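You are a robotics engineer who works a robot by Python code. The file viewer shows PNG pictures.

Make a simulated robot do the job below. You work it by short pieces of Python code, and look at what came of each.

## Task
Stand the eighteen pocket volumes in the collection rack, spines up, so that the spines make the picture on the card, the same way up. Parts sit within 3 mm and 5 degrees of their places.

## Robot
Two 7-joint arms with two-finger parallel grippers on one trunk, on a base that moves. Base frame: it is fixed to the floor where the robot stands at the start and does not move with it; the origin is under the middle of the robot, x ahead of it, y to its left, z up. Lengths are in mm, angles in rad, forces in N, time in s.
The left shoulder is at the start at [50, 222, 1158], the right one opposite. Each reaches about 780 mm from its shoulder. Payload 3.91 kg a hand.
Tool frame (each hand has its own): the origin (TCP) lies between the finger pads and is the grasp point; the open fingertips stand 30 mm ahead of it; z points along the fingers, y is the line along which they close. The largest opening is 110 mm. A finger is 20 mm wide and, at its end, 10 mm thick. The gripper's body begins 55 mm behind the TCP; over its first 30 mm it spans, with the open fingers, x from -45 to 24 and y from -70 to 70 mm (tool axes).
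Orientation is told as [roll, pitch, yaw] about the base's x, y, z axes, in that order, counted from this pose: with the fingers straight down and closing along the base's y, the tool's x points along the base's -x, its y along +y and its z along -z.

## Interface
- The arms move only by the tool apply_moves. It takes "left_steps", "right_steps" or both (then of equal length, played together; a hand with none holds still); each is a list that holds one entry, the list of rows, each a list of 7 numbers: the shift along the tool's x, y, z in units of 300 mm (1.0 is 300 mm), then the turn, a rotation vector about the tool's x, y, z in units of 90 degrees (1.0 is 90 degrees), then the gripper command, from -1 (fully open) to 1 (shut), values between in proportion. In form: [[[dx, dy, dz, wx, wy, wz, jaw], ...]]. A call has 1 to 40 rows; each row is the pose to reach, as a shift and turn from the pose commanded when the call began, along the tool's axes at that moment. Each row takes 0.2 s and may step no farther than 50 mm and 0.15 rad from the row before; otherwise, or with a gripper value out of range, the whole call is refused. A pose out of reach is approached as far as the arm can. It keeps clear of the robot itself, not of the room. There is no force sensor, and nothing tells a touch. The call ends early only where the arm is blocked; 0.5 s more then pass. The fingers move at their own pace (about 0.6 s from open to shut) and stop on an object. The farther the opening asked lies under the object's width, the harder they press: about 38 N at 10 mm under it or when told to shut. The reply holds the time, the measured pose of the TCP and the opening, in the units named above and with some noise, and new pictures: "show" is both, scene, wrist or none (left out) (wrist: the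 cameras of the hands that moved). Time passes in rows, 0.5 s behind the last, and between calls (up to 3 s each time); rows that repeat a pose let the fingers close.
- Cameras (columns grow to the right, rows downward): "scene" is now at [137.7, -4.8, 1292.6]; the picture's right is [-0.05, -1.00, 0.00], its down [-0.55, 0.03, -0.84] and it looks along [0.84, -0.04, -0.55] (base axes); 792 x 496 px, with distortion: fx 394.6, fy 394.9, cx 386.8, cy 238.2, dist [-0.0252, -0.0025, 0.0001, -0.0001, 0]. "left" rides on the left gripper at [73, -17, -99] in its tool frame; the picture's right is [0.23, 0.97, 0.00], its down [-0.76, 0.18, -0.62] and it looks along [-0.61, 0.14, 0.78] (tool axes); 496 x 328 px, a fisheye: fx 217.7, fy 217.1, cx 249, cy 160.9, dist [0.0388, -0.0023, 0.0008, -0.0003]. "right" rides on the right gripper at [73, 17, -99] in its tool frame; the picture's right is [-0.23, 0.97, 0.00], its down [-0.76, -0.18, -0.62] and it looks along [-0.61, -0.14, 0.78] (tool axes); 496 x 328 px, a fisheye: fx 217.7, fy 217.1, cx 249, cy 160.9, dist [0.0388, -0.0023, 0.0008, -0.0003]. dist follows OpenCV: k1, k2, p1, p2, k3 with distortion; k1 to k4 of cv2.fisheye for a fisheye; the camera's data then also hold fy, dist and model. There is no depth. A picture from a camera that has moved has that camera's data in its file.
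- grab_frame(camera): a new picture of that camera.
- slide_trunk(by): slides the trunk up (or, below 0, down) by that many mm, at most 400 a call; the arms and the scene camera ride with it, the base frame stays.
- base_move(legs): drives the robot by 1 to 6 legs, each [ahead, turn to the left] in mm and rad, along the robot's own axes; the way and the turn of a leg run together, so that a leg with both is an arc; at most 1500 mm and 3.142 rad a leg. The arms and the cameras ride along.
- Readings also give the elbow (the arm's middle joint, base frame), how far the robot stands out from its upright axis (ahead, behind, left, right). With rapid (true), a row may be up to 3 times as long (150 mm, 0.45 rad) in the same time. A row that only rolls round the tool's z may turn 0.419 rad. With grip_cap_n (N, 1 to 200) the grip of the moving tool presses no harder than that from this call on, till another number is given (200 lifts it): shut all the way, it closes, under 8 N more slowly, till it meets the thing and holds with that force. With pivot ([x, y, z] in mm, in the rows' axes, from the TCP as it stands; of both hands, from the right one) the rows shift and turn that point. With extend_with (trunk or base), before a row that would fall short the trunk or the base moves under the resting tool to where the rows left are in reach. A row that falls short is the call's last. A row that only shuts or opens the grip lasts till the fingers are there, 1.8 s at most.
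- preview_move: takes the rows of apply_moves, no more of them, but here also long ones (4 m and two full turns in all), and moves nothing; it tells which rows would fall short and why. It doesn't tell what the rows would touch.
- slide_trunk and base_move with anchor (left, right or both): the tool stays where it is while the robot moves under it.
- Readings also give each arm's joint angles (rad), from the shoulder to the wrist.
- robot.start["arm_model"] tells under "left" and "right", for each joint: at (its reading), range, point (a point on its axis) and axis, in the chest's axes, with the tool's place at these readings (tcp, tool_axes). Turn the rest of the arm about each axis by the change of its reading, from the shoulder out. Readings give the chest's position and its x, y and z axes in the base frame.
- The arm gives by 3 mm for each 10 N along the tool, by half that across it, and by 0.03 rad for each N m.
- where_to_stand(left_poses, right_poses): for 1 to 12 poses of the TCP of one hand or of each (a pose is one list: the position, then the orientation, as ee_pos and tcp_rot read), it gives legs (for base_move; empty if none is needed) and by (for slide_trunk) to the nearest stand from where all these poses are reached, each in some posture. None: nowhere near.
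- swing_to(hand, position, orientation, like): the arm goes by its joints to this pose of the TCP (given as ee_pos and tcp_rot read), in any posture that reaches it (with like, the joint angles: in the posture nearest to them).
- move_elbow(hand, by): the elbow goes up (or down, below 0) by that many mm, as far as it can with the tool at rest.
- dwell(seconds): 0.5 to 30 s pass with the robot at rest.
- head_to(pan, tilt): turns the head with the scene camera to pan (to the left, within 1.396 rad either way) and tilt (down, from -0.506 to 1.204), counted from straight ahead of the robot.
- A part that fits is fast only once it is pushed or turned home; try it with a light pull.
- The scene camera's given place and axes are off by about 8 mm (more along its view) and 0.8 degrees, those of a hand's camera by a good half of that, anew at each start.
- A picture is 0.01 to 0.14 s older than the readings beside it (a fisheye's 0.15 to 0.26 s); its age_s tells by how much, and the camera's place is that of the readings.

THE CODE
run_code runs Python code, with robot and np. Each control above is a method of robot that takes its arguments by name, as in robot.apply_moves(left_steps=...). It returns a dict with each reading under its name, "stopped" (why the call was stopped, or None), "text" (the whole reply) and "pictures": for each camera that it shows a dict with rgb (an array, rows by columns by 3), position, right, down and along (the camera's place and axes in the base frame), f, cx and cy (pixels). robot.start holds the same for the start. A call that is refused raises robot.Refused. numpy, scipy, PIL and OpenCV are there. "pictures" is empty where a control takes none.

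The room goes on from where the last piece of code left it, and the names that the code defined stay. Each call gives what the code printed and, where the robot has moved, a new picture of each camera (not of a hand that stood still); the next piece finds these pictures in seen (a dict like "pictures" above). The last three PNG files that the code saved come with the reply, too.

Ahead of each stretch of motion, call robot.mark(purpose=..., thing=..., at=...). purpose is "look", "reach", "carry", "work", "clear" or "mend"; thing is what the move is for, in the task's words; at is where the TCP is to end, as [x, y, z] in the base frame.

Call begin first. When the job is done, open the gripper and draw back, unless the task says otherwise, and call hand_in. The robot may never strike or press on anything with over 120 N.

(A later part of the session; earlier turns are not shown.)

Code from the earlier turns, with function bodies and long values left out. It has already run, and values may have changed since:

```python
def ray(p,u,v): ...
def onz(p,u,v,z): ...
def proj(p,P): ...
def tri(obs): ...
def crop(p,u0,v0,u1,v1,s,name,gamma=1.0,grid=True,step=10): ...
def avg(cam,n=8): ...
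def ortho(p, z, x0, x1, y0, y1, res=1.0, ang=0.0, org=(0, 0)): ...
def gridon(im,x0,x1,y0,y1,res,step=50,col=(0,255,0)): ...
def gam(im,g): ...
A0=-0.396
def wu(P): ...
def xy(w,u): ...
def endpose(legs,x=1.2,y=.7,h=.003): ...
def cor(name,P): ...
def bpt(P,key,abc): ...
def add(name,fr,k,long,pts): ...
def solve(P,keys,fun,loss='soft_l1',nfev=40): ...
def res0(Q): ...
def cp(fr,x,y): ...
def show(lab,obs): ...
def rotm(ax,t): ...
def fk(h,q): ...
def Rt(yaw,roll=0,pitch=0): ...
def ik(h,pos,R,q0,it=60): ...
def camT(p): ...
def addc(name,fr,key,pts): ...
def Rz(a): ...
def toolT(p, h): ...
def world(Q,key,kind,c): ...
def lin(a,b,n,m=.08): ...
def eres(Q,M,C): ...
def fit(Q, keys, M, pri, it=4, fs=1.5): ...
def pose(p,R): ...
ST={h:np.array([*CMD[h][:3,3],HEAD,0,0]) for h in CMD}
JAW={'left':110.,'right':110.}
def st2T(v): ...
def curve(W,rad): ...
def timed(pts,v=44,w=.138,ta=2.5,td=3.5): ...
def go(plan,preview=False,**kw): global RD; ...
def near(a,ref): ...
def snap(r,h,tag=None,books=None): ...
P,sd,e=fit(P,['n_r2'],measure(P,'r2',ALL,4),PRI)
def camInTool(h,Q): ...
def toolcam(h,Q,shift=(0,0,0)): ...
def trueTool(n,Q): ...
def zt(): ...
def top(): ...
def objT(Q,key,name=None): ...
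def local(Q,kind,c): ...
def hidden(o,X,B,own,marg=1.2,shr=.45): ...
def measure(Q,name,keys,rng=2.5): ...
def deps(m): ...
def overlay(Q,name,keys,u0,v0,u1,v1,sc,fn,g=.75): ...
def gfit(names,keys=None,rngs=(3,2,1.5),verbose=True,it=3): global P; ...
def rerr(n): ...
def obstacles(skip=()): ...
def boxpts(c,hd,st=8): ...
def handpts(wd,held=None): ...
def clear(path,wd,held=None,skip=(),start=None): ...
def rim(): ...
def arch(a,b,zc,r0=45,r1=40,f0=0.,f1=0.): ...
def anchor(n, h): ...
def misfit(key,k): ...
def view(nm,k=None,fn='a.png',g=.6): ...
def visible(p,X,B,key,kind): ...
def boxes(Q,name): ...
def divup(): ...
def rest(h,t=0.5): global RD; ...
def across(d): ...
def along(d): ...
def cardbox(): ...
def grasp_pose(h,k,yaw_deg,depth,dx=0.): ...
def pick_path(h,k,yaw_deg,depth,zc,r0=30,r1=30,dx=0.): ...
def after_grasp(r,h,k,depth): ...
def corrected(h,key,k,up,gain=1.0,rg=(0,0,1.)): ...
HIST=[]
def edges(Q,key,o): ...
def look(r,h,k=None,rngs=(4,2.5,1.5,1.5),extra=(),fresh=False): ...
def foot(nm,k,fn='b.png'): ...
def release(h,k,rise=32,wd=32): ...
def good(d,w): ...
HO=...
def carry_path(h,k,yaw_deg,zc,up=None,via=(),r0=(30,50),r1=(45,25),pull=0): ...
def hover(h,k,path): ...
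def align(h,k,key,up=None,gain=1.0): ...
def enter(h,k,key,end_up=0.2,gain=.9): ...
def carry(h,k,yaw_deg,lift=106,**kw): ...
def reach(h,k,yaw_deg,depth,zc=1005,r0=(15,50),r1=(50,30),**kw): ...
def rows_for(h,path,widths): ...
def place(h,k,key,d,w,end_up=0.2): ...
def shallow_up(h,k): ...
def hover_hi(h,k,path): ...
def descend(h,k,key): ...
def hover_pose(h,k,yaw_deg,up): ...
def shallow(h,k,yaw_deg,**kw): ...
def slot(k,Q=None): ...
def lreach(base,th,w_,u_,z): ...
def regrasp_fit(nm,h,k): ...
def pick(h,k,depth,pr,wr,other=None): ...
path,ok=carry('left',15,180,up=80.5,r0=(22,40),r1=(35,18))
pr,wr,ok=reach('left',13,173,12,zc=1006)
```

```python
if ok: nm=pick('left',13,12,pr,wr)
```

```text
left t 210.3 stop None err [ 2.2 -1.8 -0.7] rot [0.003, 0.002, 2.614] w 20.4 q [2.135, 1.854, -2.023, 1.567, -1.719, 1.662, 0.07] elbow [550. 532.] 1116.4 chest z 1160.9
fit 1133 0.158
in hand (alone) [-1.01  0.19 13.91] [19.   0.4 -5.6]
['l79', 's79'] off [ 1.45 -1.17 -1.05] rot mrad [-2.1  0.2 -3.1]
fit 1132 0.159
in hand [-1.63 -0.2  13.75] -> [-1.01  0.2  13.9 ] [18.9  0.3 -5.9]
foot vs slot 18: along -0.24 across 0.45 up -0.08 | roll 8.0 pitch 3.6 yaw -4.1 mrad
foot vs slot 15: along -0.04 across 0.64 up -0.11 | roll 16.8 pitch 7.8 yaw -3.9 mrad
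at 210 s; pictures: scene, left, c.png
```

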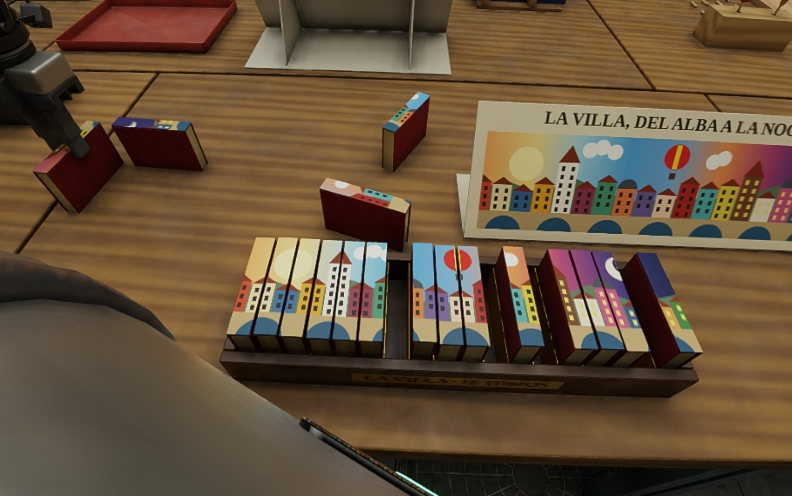

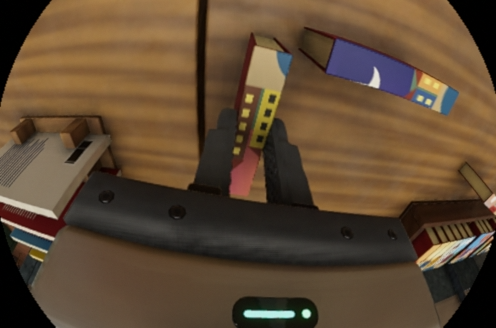

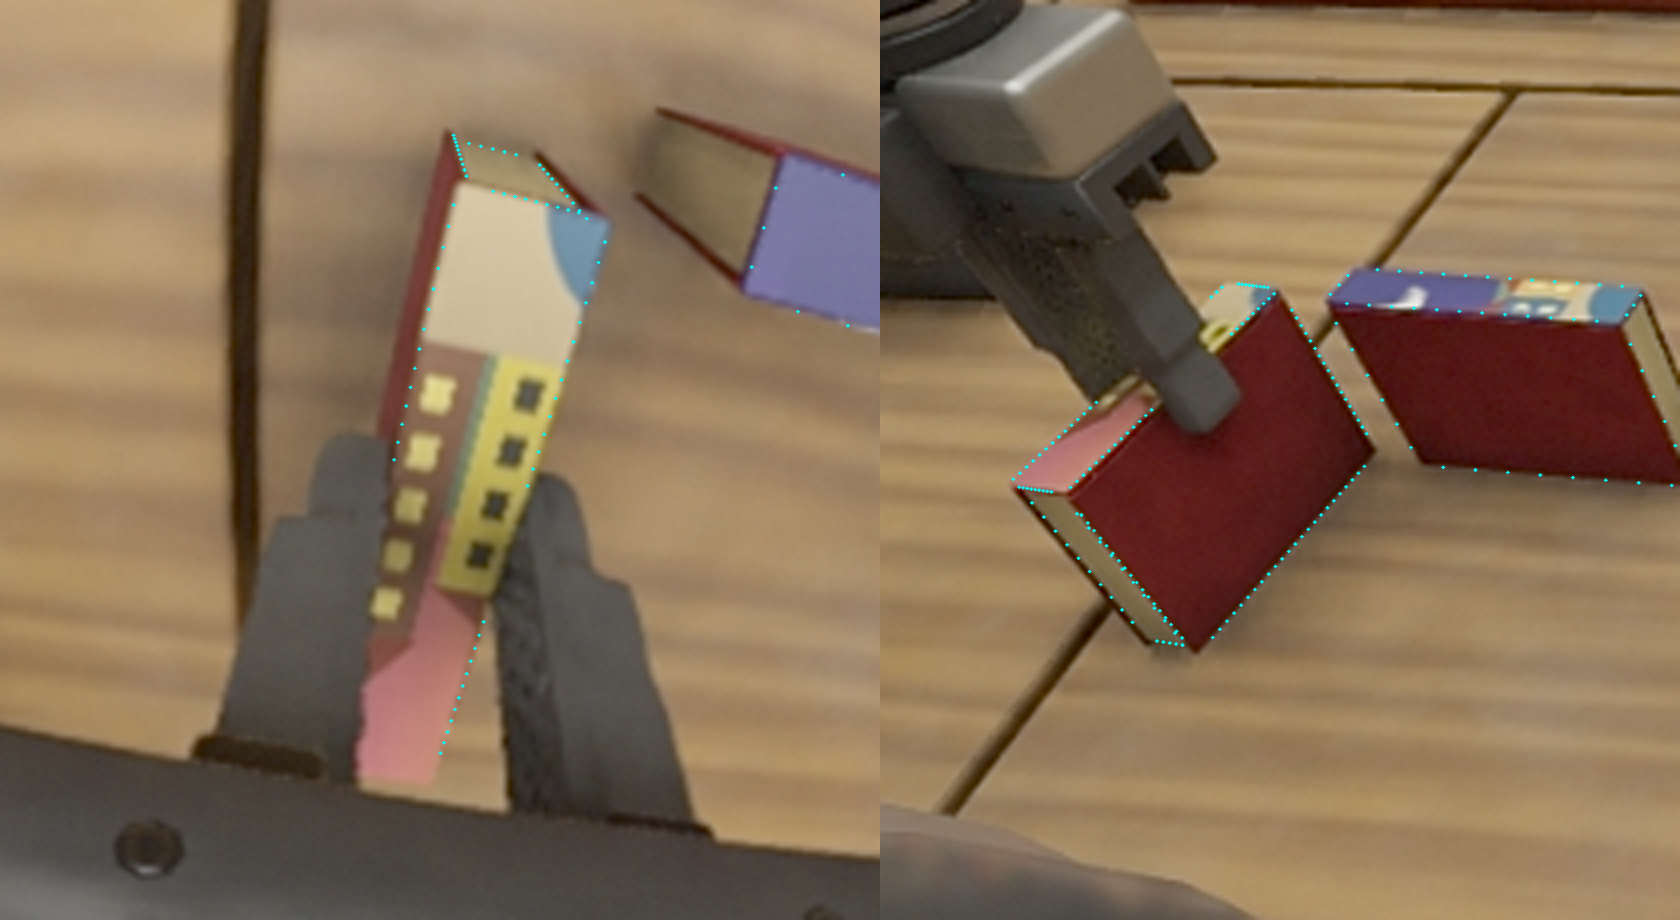

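```python
P['g13'][3:]*=.6
HO['left',0]=(np.array([-.9,.1,-1.0]),HO['left',0][1])
path,ok=carry('left',13,0,up=80.5,r0=(22,40),r1=(35,18))
print(np.c_[[wu(p[:3]) for p in path],path[:,2],np.degrees(path[:,3]-A0)].round())
```

```text
clear 22b17 22b17 22b17 24b17 39 42 45 50 61 85 104 79 60 49 40 33 32 32 32 32 32 32 32 32 31 25k12 12k12 7k12
28 every row is in reach
[[ 833.  496.  961.  173.]
 [ 833.  496.  987.  173.]
 [ 833.  496. 1029.  173.]
 [ 829.  483. 1063.  169.]
 [ 819.  456. 1066.  161.]
 [ 810.  429. 1066.  153.]
 [ 801.  403. 1066.  145.]
 [ 791.  376. 1066.  137.]
 [ 782.  349. 1066.  129.]
 [ 772.  322. 1066.  121.]
 [ 763.  296. 1066.  114.]
 [ 754.  269. 1066.  106.]
 [ 744.  242. 1066.   98.]
 [ 735.  215. 1066.   90.]
 [ 726.  189. 1066.   82.]
 [ 716.  162. 1066.   74.]
 [ 707.  135. 1066.   66.]
 [ 697.  108. 1066.   59.]
 [ 688.   82. 1066.   51.]
 [ 679.   55. 1066.   43.]
 [ 669.   28. 1066.   35.]
 [ 660.    1. 1066.   27.]
 [ 651.  -25. 1066.   19.]
 [ 642.  -51. 1066.   12.]
 [ 634.  -72. 1065.    6.]
 [ 629.  -87. 1059.    1.]
 [ 627.  -91. 1046.   -0.]
 [ 627.  -91. 1041.   -0.]]
at 210 s; pictures: scene
```

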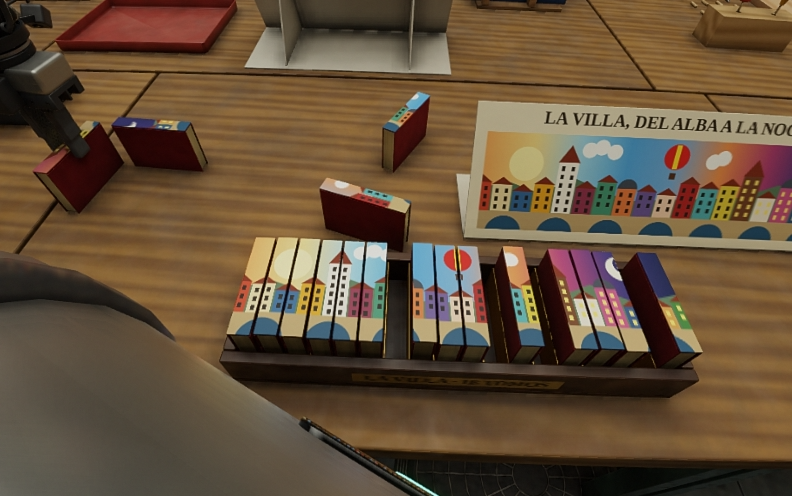

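```python
ok=shallow('left',13,0); print(ok)
```

```text
clear 22b17 22b17 22b17 24b17 39 42 45 50 61 85 104 79 60 49 40 33 32 32 32 32 32 32 32 32 31 25k12 12k12 7k12
28 every row is in reach
left t 216.2 stop None err [-0.8  0.6  1. ] rot [0.01, -0.002, -0.404] w 20.4 q [1.827, 0.237, -1.595, 1.843, -1.319, 1.548, -1.091] elbow [745. 166.] 1235.8 chest z 1163.8
fit 1374 0.255
in hand (alone) [-0.14  0.21 13.85] [39.2 -3.1 -9.9]
['l80', 's80'] off [-1.57  0.55  2.27] rot mrad [-2.7 -8.9 -5.5]
foot vs slot 13: along -0.53 across -2.01 up 83.87 | roll -32.6 pitch -11.9 yaw 3.5 mrad
foot vs slot 13: along -0.53 across -2.01 up 83.87 | roll -32.6 pitch -11.9 yaw 3.5 mrad
left t 217.5 stop None err [-0.2 -1.3 -0.2] rot [0.028, -0.001, -0.404] w 20.4 q [1.775, 0.222, -1.677, 1.85, -1.384, 1.484, -1.082] elbow [747. 162.] 1222.8 chest z 1163.5
t 218.0 [-0.3 -1.4  0.1] [0.028, 0.001, -0.404] [1.775, 0.222, -1.676, 1.85, -1.384, 1.484, -1.082]
fit 1301 0.189
in hand (alone) [-0.83  0.07 12.89] [21.5  2.8 -8.3]
['l81', 's81'] off [-1.74 -0.7  -1.53] rot mrad [-0.5 -1.9 -3.9]
foot vs slot 13: along -0.69 across -0.48 up 41.29 | roll 6.8 pitch 0.8 yaw 1.2 mrad
foot vs slot 13: along -0.69 across -0.48 up 41.29 | roll 6.8 pitch 0.8 yaw 1.2 mrad
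left t 218.9 stop None err [-0.6 -0.  -0.9] rot [0.028, 0.001, -0.404] w 20.4 q [1.756, 0.223, -1.693, 1.854, -1.405, 1.47, -1.082] elbow [747. 163.] 1212.2 chest z 1163.5
fit 1278 0.209
in hand (alone) [-0.98  0.32 14.48] [ 16.2   3.  -13.9]
['l82', 's82'] off [-1.34 -0.09  1.47] rot mrad [-5.3 -4.2 -3.5]
foot vs slot 13: along 0.64 across 0.81 up 32.22 | roll 7.4 pitch -1.3 yaw 6.0 mrad
left t 219.8 stop None err [ 0.3 -2.   0.9] rot [0.023, 0.001, -0.401] w 20.4 q [1.73, 0.227, -1.717, 1.857, -1.44, 1.442, -1.079] elbow [751. 163.] 1205.2 chest z 1163.5
fit 1221 0.221
in hand (alone) [-1.07  0.15 14.2 ] [14.4  2.6 -7. ]
['l83', 's83'] off [-0.38 -0.42  1.15] rot mrad [-1.5  1.3 -2.1]
foot vs slot 13: along 1.03 across 0.52 up 15.98 | roll 8.5 pitch 3.9 yaw -1.3 mrad
OK
True
at 220 s; pictures: scene, left, b.png, a.png
```

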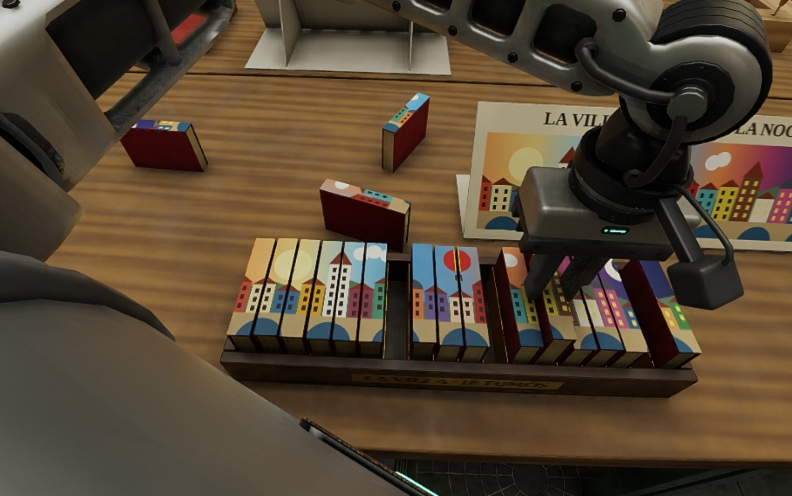

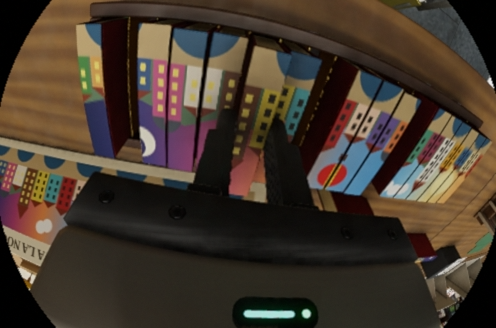

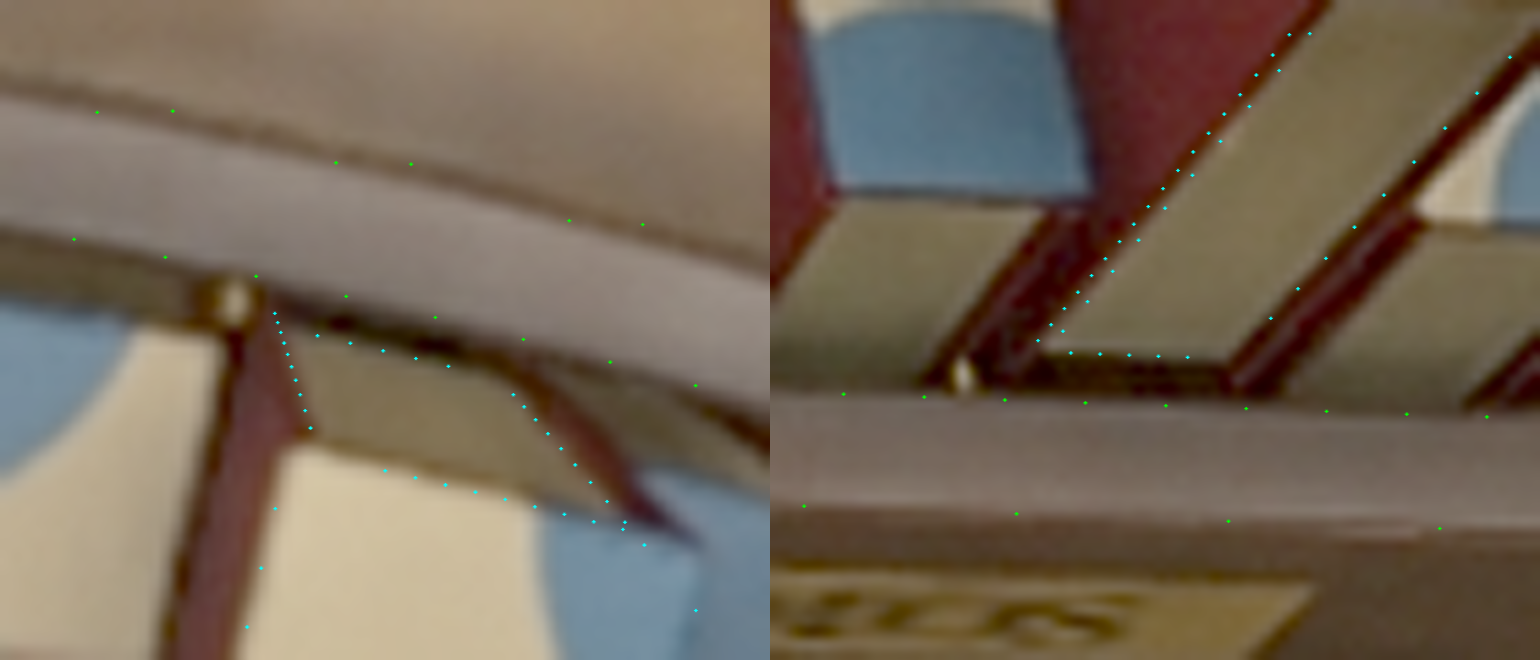

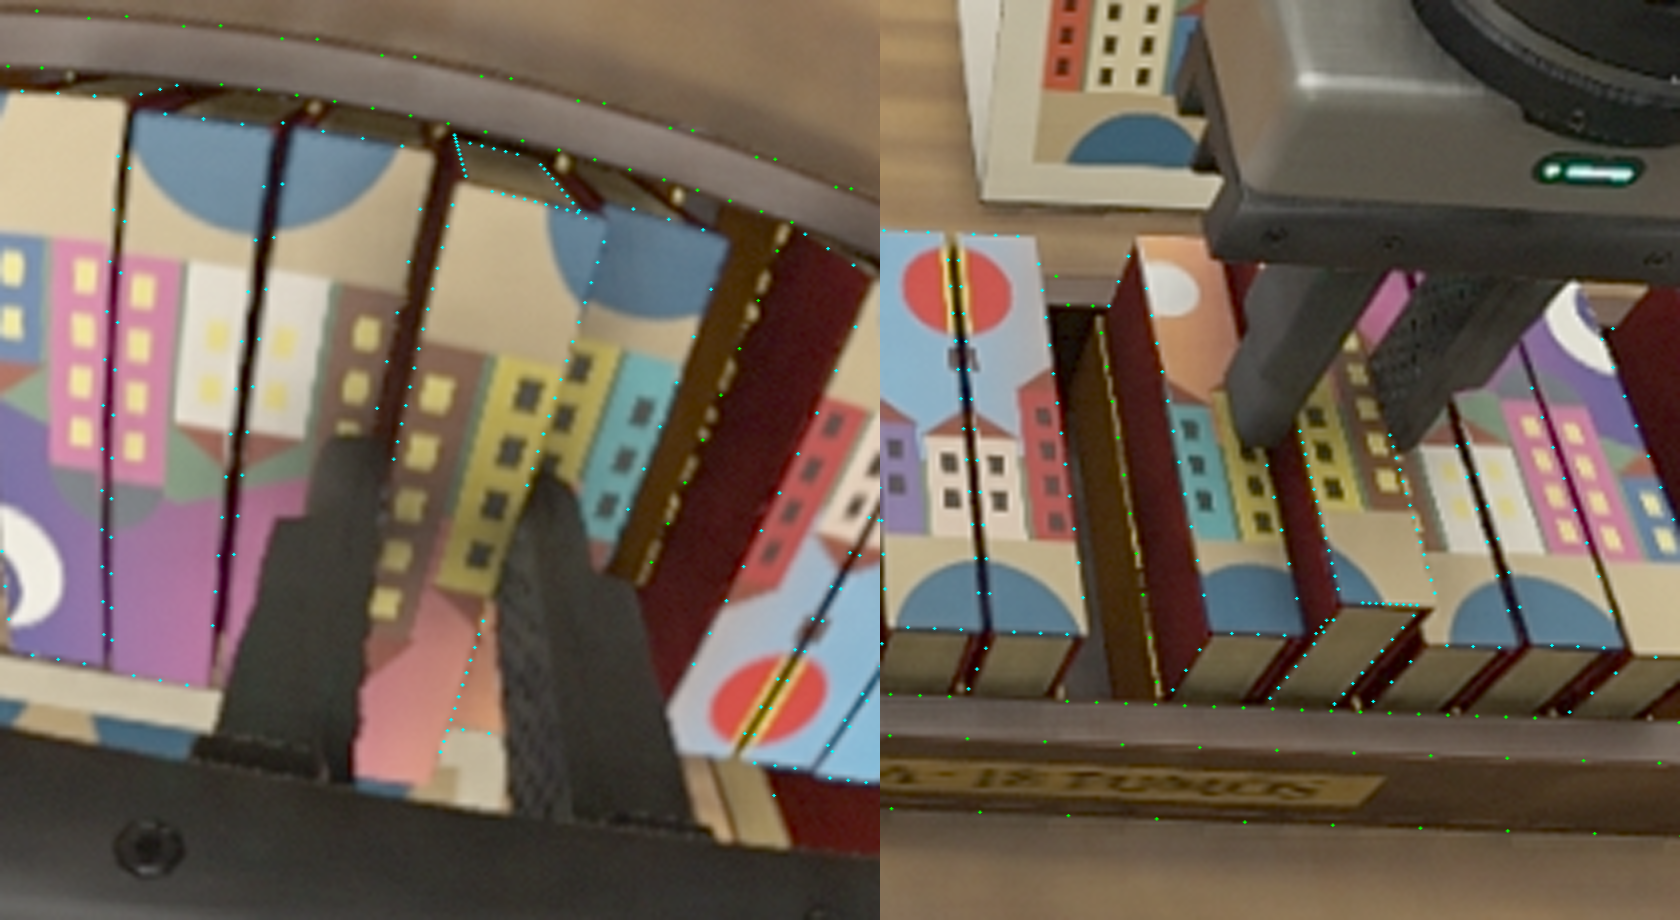

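```python
r=release('left',13,rise=16)
pr,wr,ok=reach('left',7,-28,12,zc=1006)
print(np.c_[[wu(p[:3]) for p in pr],pr[:,2],np.degrees(pr[:,3]-A0)].round())
```

```text
left t 221.2 stop None err [ 0.7 -1.  -0.2] rot [0.0, 0.002, -0.403] w 32.3 q [1.751, 0.241, -1.686, 1.871, -1.424, 1.45, -1.077] elbow [752. 166.] 1212.8 chest z 1163.5
clear 21k12 28 32 35 36 4car -1car 16car 44 50 48 48 48 48
14 every row is in reach
[[ 632.  -90.  998.   -1.]
 [ 654.  -80. 1005.   -3.]
 [ 691.  -64. 1006.   -6.]
 [ 730.  -47. 1006.  -10.]
 [ 769.  -30. 1006.  -13.]
 [ 809.  -13. 1006.  -17.]
 [ 848.    4. 1006.  -20.]
 [ 887.   21. 1006.  -24.]
 [ 924.   37. 1000.  -27.]
 [ 939.   43.  977.  -28.]
 [ 939.   43.  958.  -28.]
 [ 939.   43.  952.  -28.]
 [ 939.   43.  952.  -28.]
 [ 939.   43.  952.  -28.]]
at 221 s; pictures: scene, left
```

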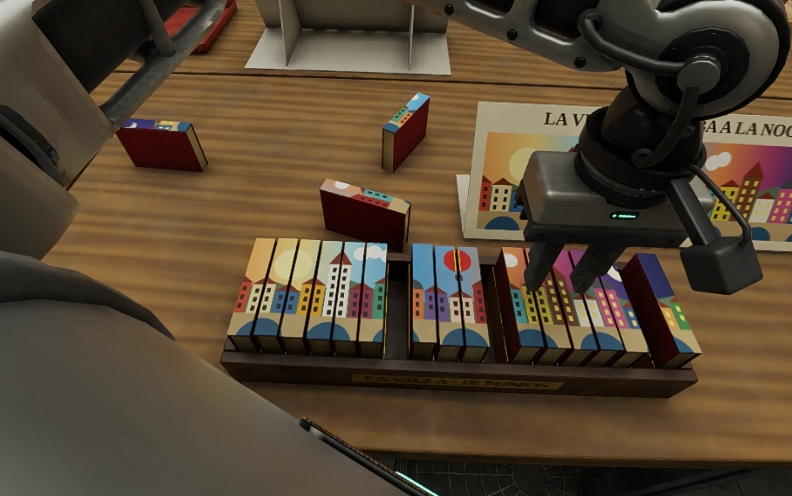

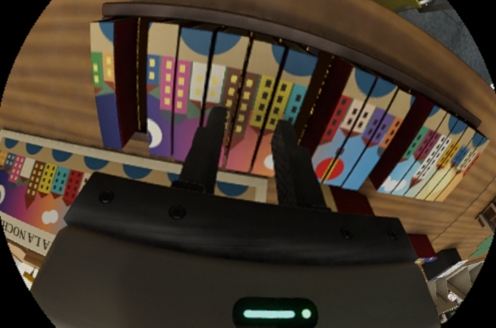

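```python
pr,wr,ok=reach('left',11,71,12,zc=1006)
print(np.c_[[wu(p[:3]) for p in pr],pr[:,2],np.degrees(pr[:,3]-A0)].round())
```

```text
clear 20k12 27 31 32 32 32 32 34 37 42 44 38 35 35 49
15 every row is in reach
[[ 630.  -88.  998.    1.]
 [ 639.  -76. 1004.    5.]
 [ 652.  -57. 1006.   13.]
 [ 667.  -37. 1006.   21.]
 [ 681.  -17. 1006.   28.]
 [ 695.    3. 1006.   36.]
 [ 710.   23. 1006.   44.]
 [ 724.   43. 1006.   52.]
 [ 738.   63. 1005.   59.]
 [ 752.   82.  999.   67.]
 [ 760.   93.  977.   71.]
 [ 760.   93.  958.   71.]
 [ 760.   93.  952.   71.]
 [ 760.   93.  952.   71.]
 [ 760.   93.  952.   71.]]
at 221 s; pictures: scene
```

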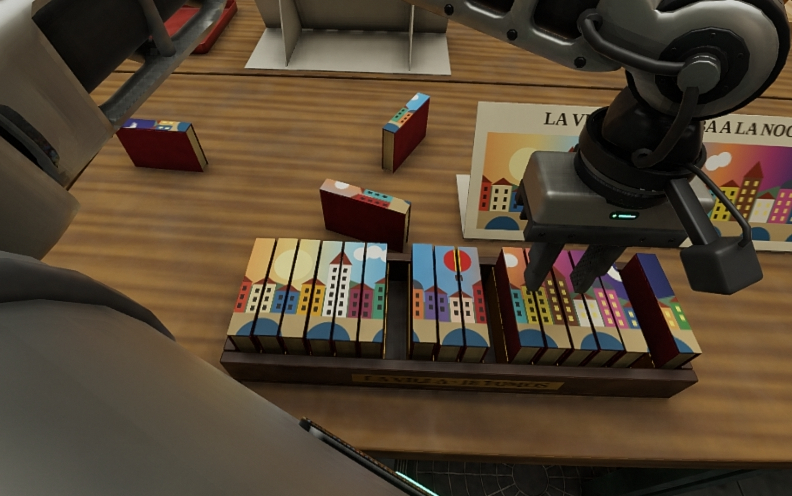

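```python
if ok:
    nm=pick('left',11,12,pr,wr)
    gfit(nm,['n_'+n for n in nm]+['k12','k13','k14','k15','k16'],(2,1.5),verbose=False,it=2)
    for k in (12,13,14,15,16): misfit('k%d'%k,k)
```

```text
left t 224.7 stop None err [ 0.4 -0.8  1. ] rot [-0.005, 0.001, 0.84] w 20.1 q [1.761, 0.96, -1.862, 2.073, -1.545, 1.396, -0.349] elbow [735. 377.] 1187.9 chest z 1161.9
fit 1101 0.155
in hand (alone) [ 0.7  -0.17 14.37] [ 4.4 -0.5 -0.3]
['l84', 's84'] off [-0.72 -0.07 -0.33] rot mrad [-4.5 -4.6 -4.3]
fit 1101 0.158
in hand [ 0.85 -0.2  14.48] -> [ 0.7  -0.18 14.41] [ 4.6 -0.1 -0.1]
foot vs slot 15: along 0.02 across 0.76 up -0.08 | roll 18.0 pitch 8.1 yaw -3.7 mrad
foot vs slot 13: along 0.25 across -0.06 up -0.03 | roll 5.8 pitch 2.6 yaw 2.9 mrad
fit 1104 0.159
foot vs slot 12: along 0.98 across -0.53 up 0.03 | roll -0.9 pitch 0.9 yaw 1.0 mrad
foot vs slot 13: along 0.26 across -0.05 up -0.03 | roll 6.2 pitch 2.8 yaw 2.8 mrad
foot vs slot 14: along -0.44 across -0.18 up -0.09 | roll 6.9 pitch 3.7 yaw -0.9 mrad
foot vs slot 15: along 0.04 across 0.72 up -0.08 | roll 17.9 pitch 8.1 yaw -3.6 mrad
foot vs slot 16: along -0.84 across 0.07 up -0.07 | roll -4.5 pitch -1.3 yaw 5.4 mrad
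at 225 s; pictures: scene, left, c.png
```

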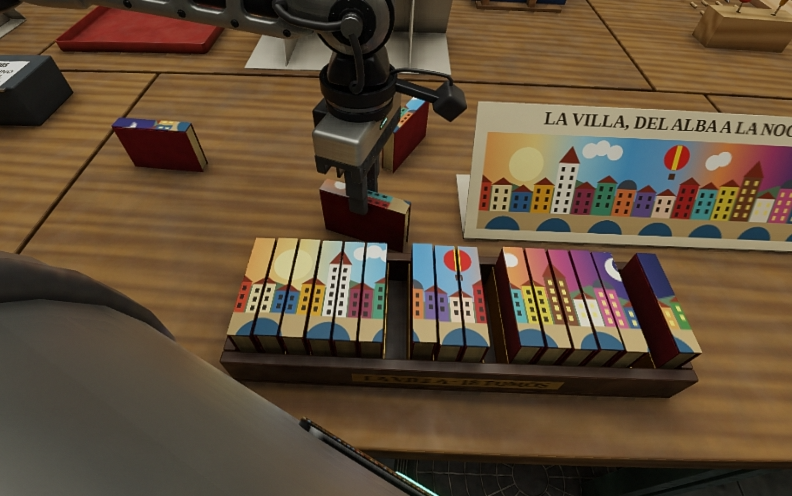

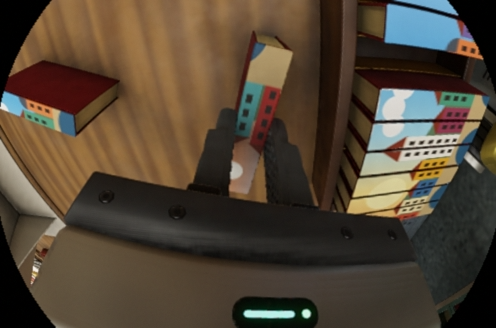

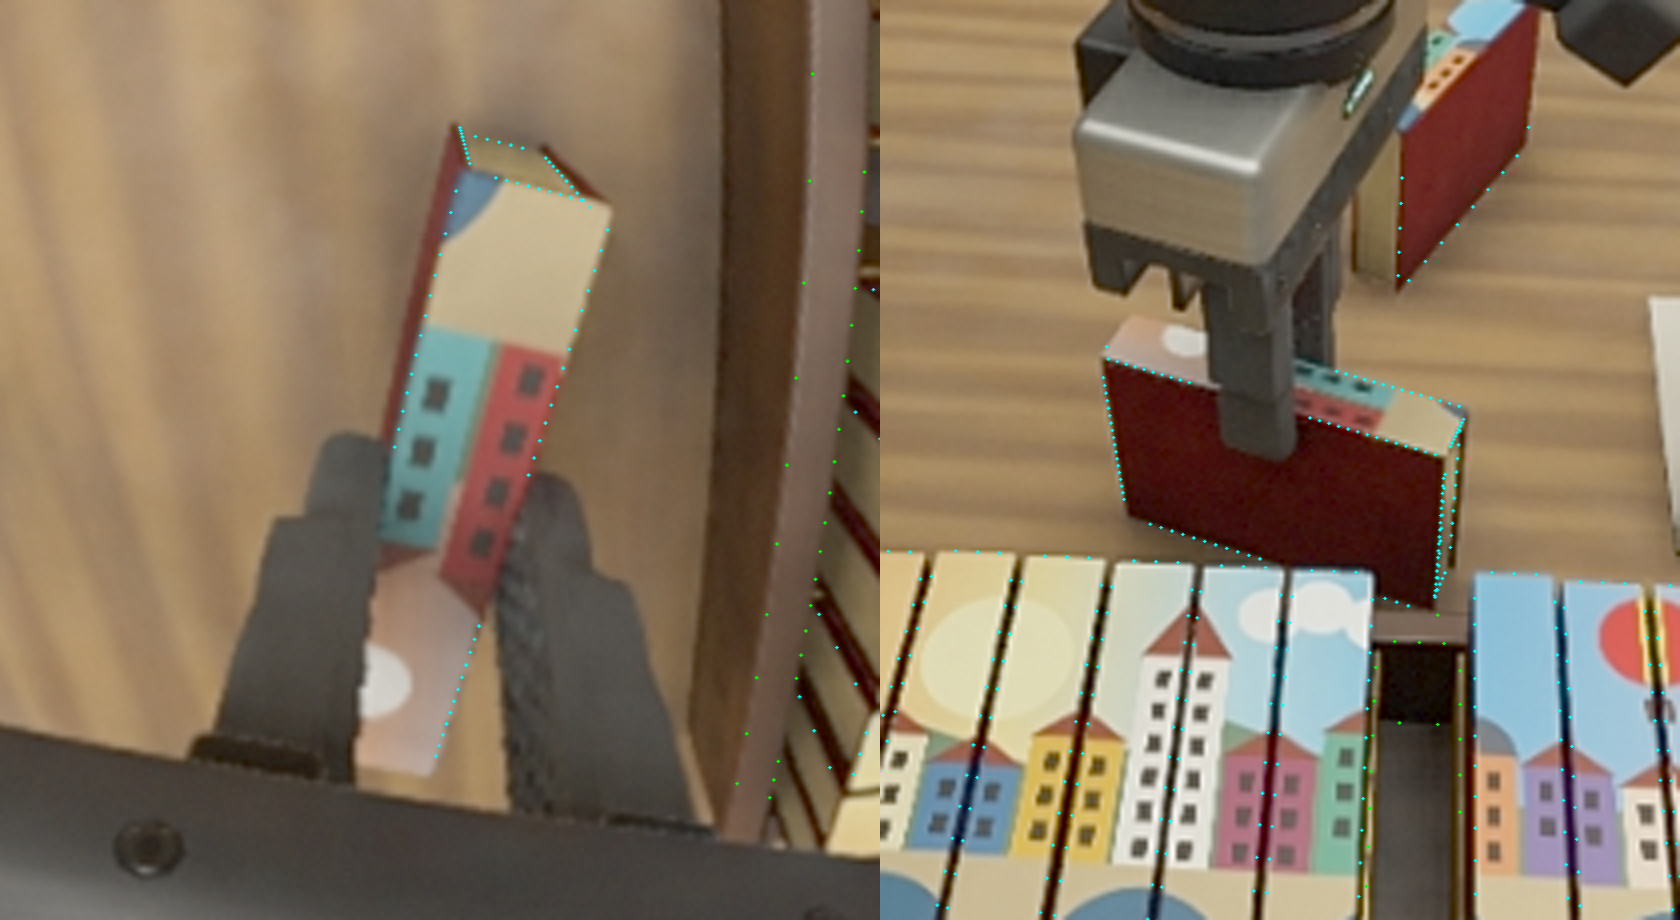

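```python
P['g11'][3:]*=.8
path,ok=carry('left',11,0,up=80.5,r0=(22,40),r1=(35,18))
print(np.c_[[wu(p[:3]) for p in path],path[:,2],np.degrees(path[:,3]-A0)].round())
```

```text
clear 38 38 39 45 36 32 32 32 32 32 32 30 24k10 12k12 8k12
15 every row is in reach
[[ 760.   93.  961.   71.]
 [ 760.   93.  987.   71.]
 [ 760.   93. 1029.   71.]
 [ 752.   85. 1062.   67.]
 [ 738.   70. 1067.   59.]
 [ 723.   54. 1067.   51.]
 [ 709.   39. 1067.   43.]
 [ 694.   24. 1067.   35.]
 [ 680.    9. 1067.   28.]
 [ 665.   -6. 1067.   20.]
 [ 651.  -21. 1067.   12.]
 [ 640.  -33. 1065.    6.]
 [ 632.  -41. 1059.    2.]
 [ 629.  -44. 1047.    0.]
 [ 629.  -44. 1042.    0.]]
at 225 s; pictures: scene
```

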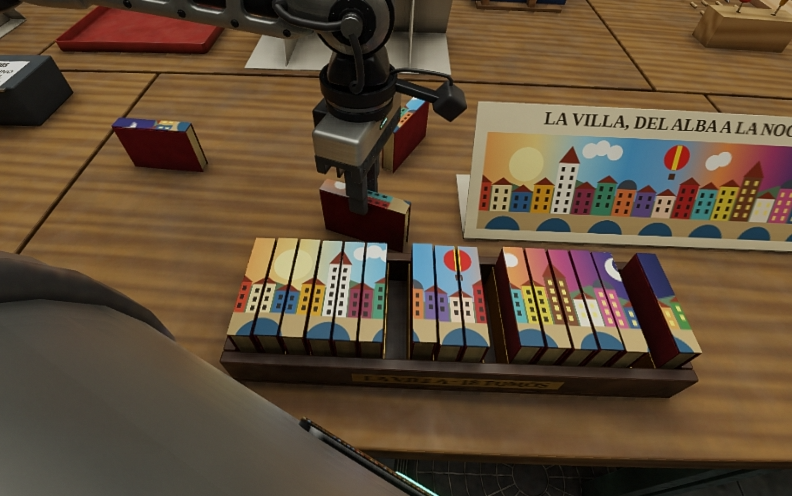

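```python
ns=['l81','s81','l83','s83','l84','s84']
gfit(ns,['n_'+n for n in ns]+['k10','k12','k13','k14','k15','k16','k18'],(2,1.5),verbose=False,it=2)
for k in (10,12,13,14,15,16,18): misfit('k%d'%k,k)
ok=shallow('left',11,0); print(ok)
```

```text
fit 3680 0.17
foot vs slot 10: along -0.82 across 0.62 up -0.26 | roll 5.1 pitch 4.2 yaw -1.2 mrad
foot vs slot 12: along 1.47 across -1.04 up -0.20 | roll -6.8 pitch -0.4 yaw 1.5 mrad
foot vs slot 13: along 0.36 across -0.14 up -0.02 | roll 5.7 pitch 2.6 yaw 2.9 mrad
foot vs slot 14: along 0.21 across -0.69 up -0.39 | roll 3.1 pitch 2.7 yaw 0.1 mrad
foot vs slot 15: along 0.60 across 0.30 up -0.52 | roll 17.1 pitch 6.7 yaw -1.7 mrad
foot vs slot 16: along -0.90 across 0.33 up -0.44 | roll 5.3 pitch 3.9 yaw -1.4 mrad
foot vs slot 18: along 0.19 across -0.07 up -0.44 | roll 8.2 pitch 3.8 yaw -5.5 mrad
clear 38 38 39 45 36 32 32 32 32 32 32 30 24k10 12k10 8k10
15 every row is in reach
left t 228.0 stop None err [-0.1 -2.2 -2.9] rot [0.003, 0.002, -0.396] w 20.1 q [1.84, 0.394, -1.606, 2.025, -1.314, 1.527, -1.063] elbow [754. 216.] 1238.8 chest z 1163.5
fit 1359 0.217
in hand (alone) [ 0.75 -0.24 15.34] [10.1  1.6 -2.3]
['l85', 's85'] off [-1.05  0.37 -0.46] rot mrad [-0.5 -0.9 -1.9]
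foot vs slot 11: along -0.23 across -0.42 up 80.12 | roll -8.3 pitch 0.7 yaw 2.3 mrad
foot vs slot 11: along -0.23 across -0.42 up 80.12 | roll -8.3 pitch 0.7 yaw 2.3 mrad
left t 229.5 stop None err [-0.3 -2.   1.3] rot [0.001, 0.002, -0.396] w 20.1 q [1.775, 0.387, -1.665, 2.046, -1.405, 1.473, -1.042] elbow [758. 212.] 1220.0 chest z 1163.5
t 230.0 [-0.4 -2.   1. ] [0.003, 0.002, -0.396] [1.775, 0.387, -1.665, 2.046, -1.407, 1.473, -1.042]
fit 1263 0.186
in hand (alone) [ 0.68 -0.23 14.42] [ 8.5  1.2 -2.6]
['l86', 's86'] off [-1.18 -0.96 -0.46] rot mrad [-4.1  2.7  0.8]
foot vs slot 11: along -0.43 across -1.67 up 41.92 | roll -5.3 pitch 3.9 yaw 3.6 mrad
foot vs slot 11: along -0.43 across -1.67 up 41.92 | roll -5.3 pitch 3.9 yaw 3.6 mrad
left t 230.4 stop None err [-2.1 -0.4  1.2] rot [0.004, -0.005, -0.406] w 20.1 q [1.773, 0.389, -1.67, 2.058, -1.419, 1.47, -1.04] elbow [758. 211.] 1219.1 chest z 1163.5
t 230.9 [-2.  -0.6  1.4] [0.004, -0.007, -0.404] [1.773, 0.389, -1.67, 2.058, -1.417, 1.471, -1.04]
fit 1254 0.182
in hand (alone) [ 0.73 -0.31 14.  ] [ 5.8  0.6 -2.2]
fit 2517 0.184
in hand (all)   [ 0.7  -0.27 14.24] [ 7.5  1.  -2.4]
['l87', 's87'] off [-2.   -0.29 -0.83] rot mrad [-3.3 -6.6 -4.8]
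foot vs slot 11: along -0.06 across 0.53 up 39.60 | roll -3.5 pitch -5.6 yaw -5.8 mrad
foot vs slot 11: along -0.06 across 0.53 up 39.60 | roll -3.5 pitch -5.6 yaw -5.8 mrad
left t 231.8 stop None err [ 0.1 -1.3 -1.4] rot [0.001, -0.006, -0.398] w 20.1 q [1.756, 0.391, -1.686, 2.058, -1.445, 1.456, -1.033] elbow [755. 212.] 1212.8 chest z 1163.4
fit 1237 0.216
in hand (alone) [ 0.51 -0.02 16.24] [ 6.4  1.8 -4.3]
['l88', 's88'] off [-1.36 -0.03  1.56] rot mrad [-12.2  -7.5  -2.8]
foot vs slot 11: along 0.87 across -0.12 up 31.20 | roll -11.3 pitch -5.8 yaw 3.9 mrad
left t 232.7 stop None err [-0.5  0.2 -0.2] rot [0.006, -0.007, -0.399] w 20.1 q [1.744, 0.38, -1.731, 2.056, -1.477, 1.421, -1.03] elbow [757. 208.] 1206.6 chest z 1162.1
fit 1180 0.182
in hand (alone) [ 0.49  0.01 16.53] [10.6  1.9 -2.4]
['l89', 's89'] off [-0.53 -0.4   0.81] rot mrad [-5.5 -6.2 -3.5]
foot vs slot 11: along 1.33 across -0.11 up 12.43 | roll -2.0 pitch -4.4 yaw 0.3 mrad
OK
True
at 233 s; pictures: scene, left, b.png, a.png
```

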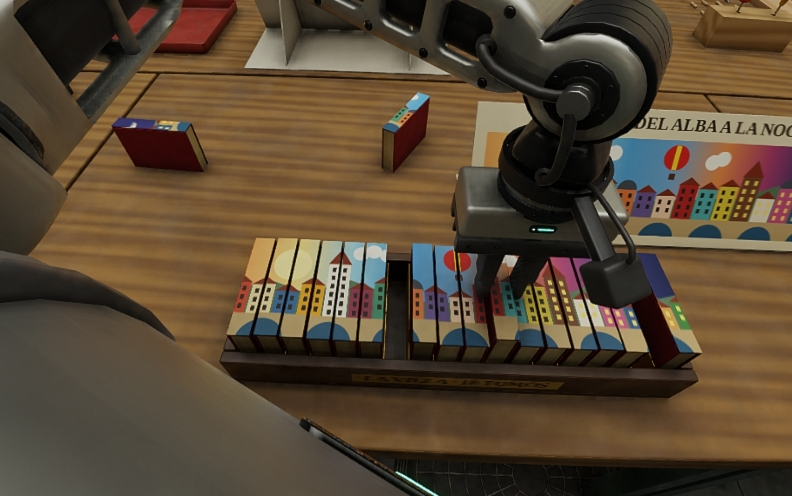

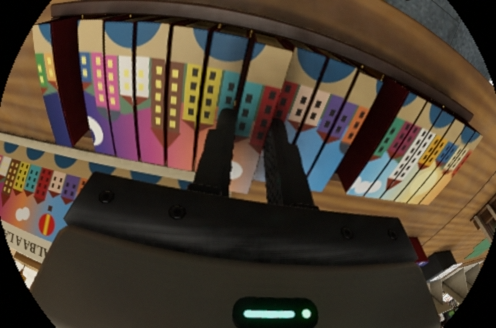

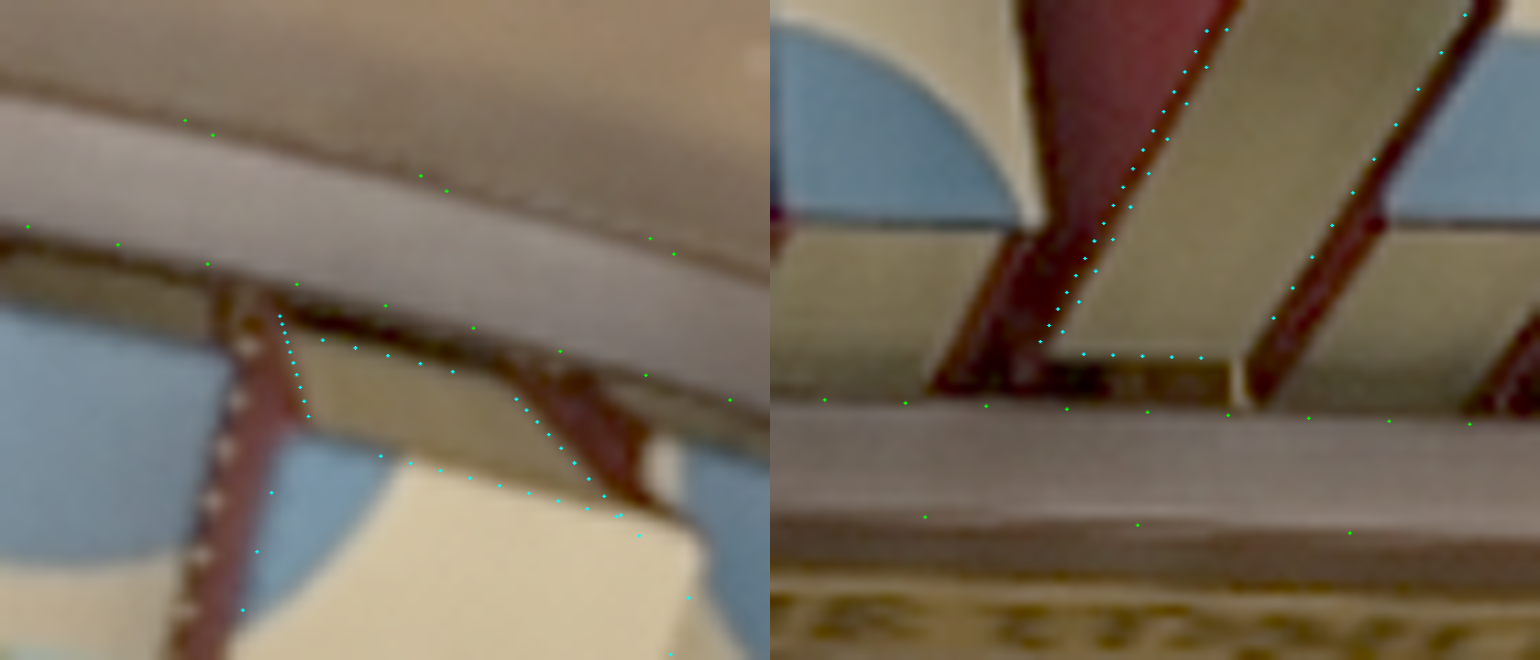

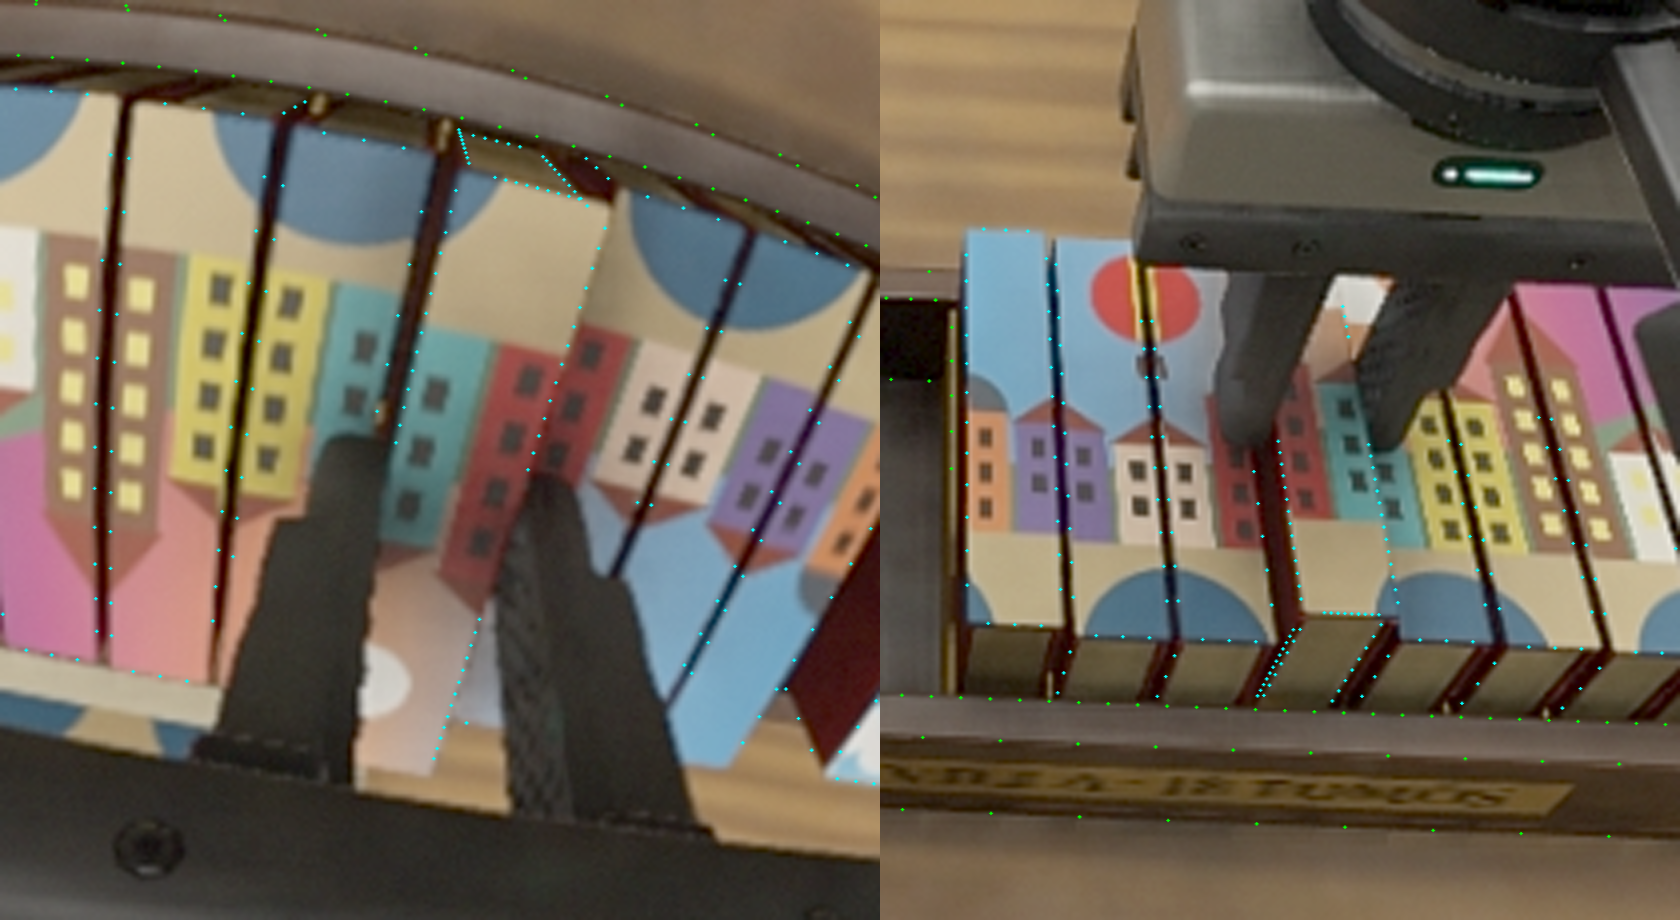

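```python
r=release('left',11,rise=16)
h='left'; tgt=grasp_pose(h,7,-28,12); a=ST[h].copy(); u=a.copy(); u[2]=1006; v=tgt.copy(); v[2]=1006
vi=np.array([*xy(790,42),1006,a[3]+.55*(tgt[3]-a[3]),0,0])
path=timed(curve([a,u,vi,v,tgt],[(15,50),70,(50,30)])); n=len(path)
wr=np.array(list(np.interp(np.arange(n),[2,5],[JAW[h],42]))+[42,12]); pr=np.vstack([path,tgt,tgt])
clear(pr,wr,skip=['b7'],start=ST[h]); t=go({h:(pr,wr)},preview=True)['text']; print(len(pr),t); ok=t.startswith('every row')
print(np.c_[[wu(p[:3]) for p in pr],pr[:,2],np.degrees(pr[:,3]-A0)].round())
```

```text
left t 234.1 stop None err [-0.2 -0.4 -0.2] rot [-0.005, 0.002, -0.402] w 32.0 q [1.766, 0.394, -1.695, 2.061, -1.435, 1.44, -1.04] elbow [756. 211.] 1211.9 chest z 1162.1
clear 20k12 27 32 34 53 41 37 42 49 51 48 48 48 48
14 every row is in reach
[[ 632.  -43.  997.   -0.]
 [ 653.  -32. 1005.   -2.]
 [ 688.  -13. 1006.   -6.]
 [ 724.    7. 1006.   -9.]
 [ 762.   24. 1006.  -13.]
 [ 802.   36. 1006.  -16.]
 [ 843.   42. 1006.  -20.]
 [ 885.   43. 1006.  -24.]
 [ 924.   43. 1000.  -27.]
 [ 939.   43.  976.  -28.]
 [ 939.   43.  958.  -28.]
 [ 939.   43.  952.  -28.]
 [ 939.   43.  952.  -28.]
 [ 939.   43.  952.  -28.]]
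at 234 s; pictures: scene, left
```

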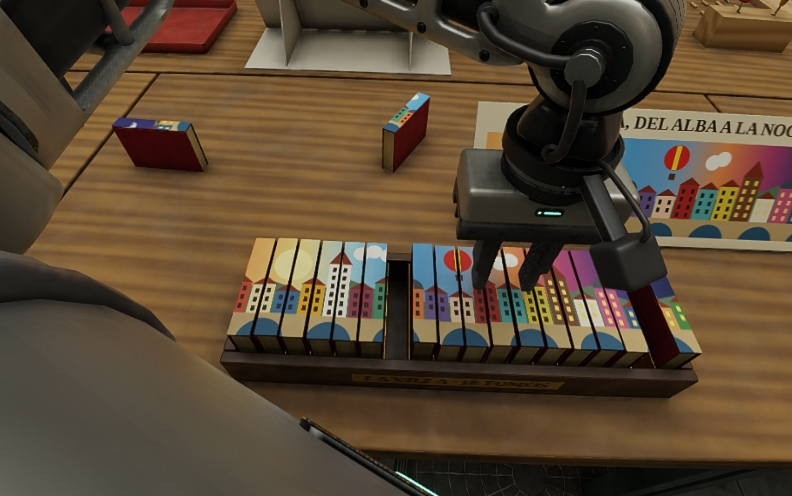

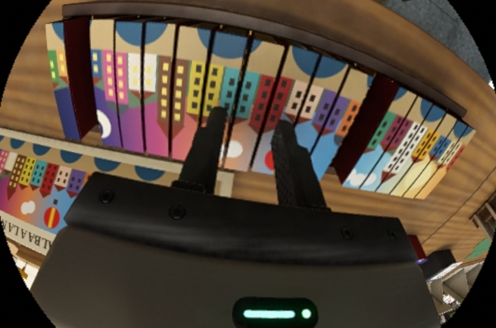

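```python
if ok: nm=pick('left',7,12,pr,wr)
```

```text
left t 237.3 stop None err [-0.7 -3.6 -0.7] rot [0.001, -0.004, -0.893] w 20.4 q [1.599, 0.592, -1.7, 1.126, -1.501, 1.475, -2.651] elbow [764. 269.] 1166.6 chest z 1162.4
fit 901 0.167
in hand (alone) [-0.21 -0.53 12.68] [-16.8   7.   -1.8]
['l90', 's90'] off [-1.14 -1.3  -1.83] rot mrad [-1.4 -1.6 -4.9]
fit 900 0.167
in hand [-0.75 -0.2  12.97] -> [-0.22 -0.52 12.71] [-16.8   6.9  -2. ]
foot vs slot 13: along 0.36 across 0.04 up -0.04 | roll 8.3 pitch 3.8 yaw 2.4 mrad
foot vs slot 11: along 1.26 across -0.11 up -0.04 | roll -2.5 pitch -0.3 yaw -0.3 mrad
at 237 s; pictures: scene, left, c.png
```

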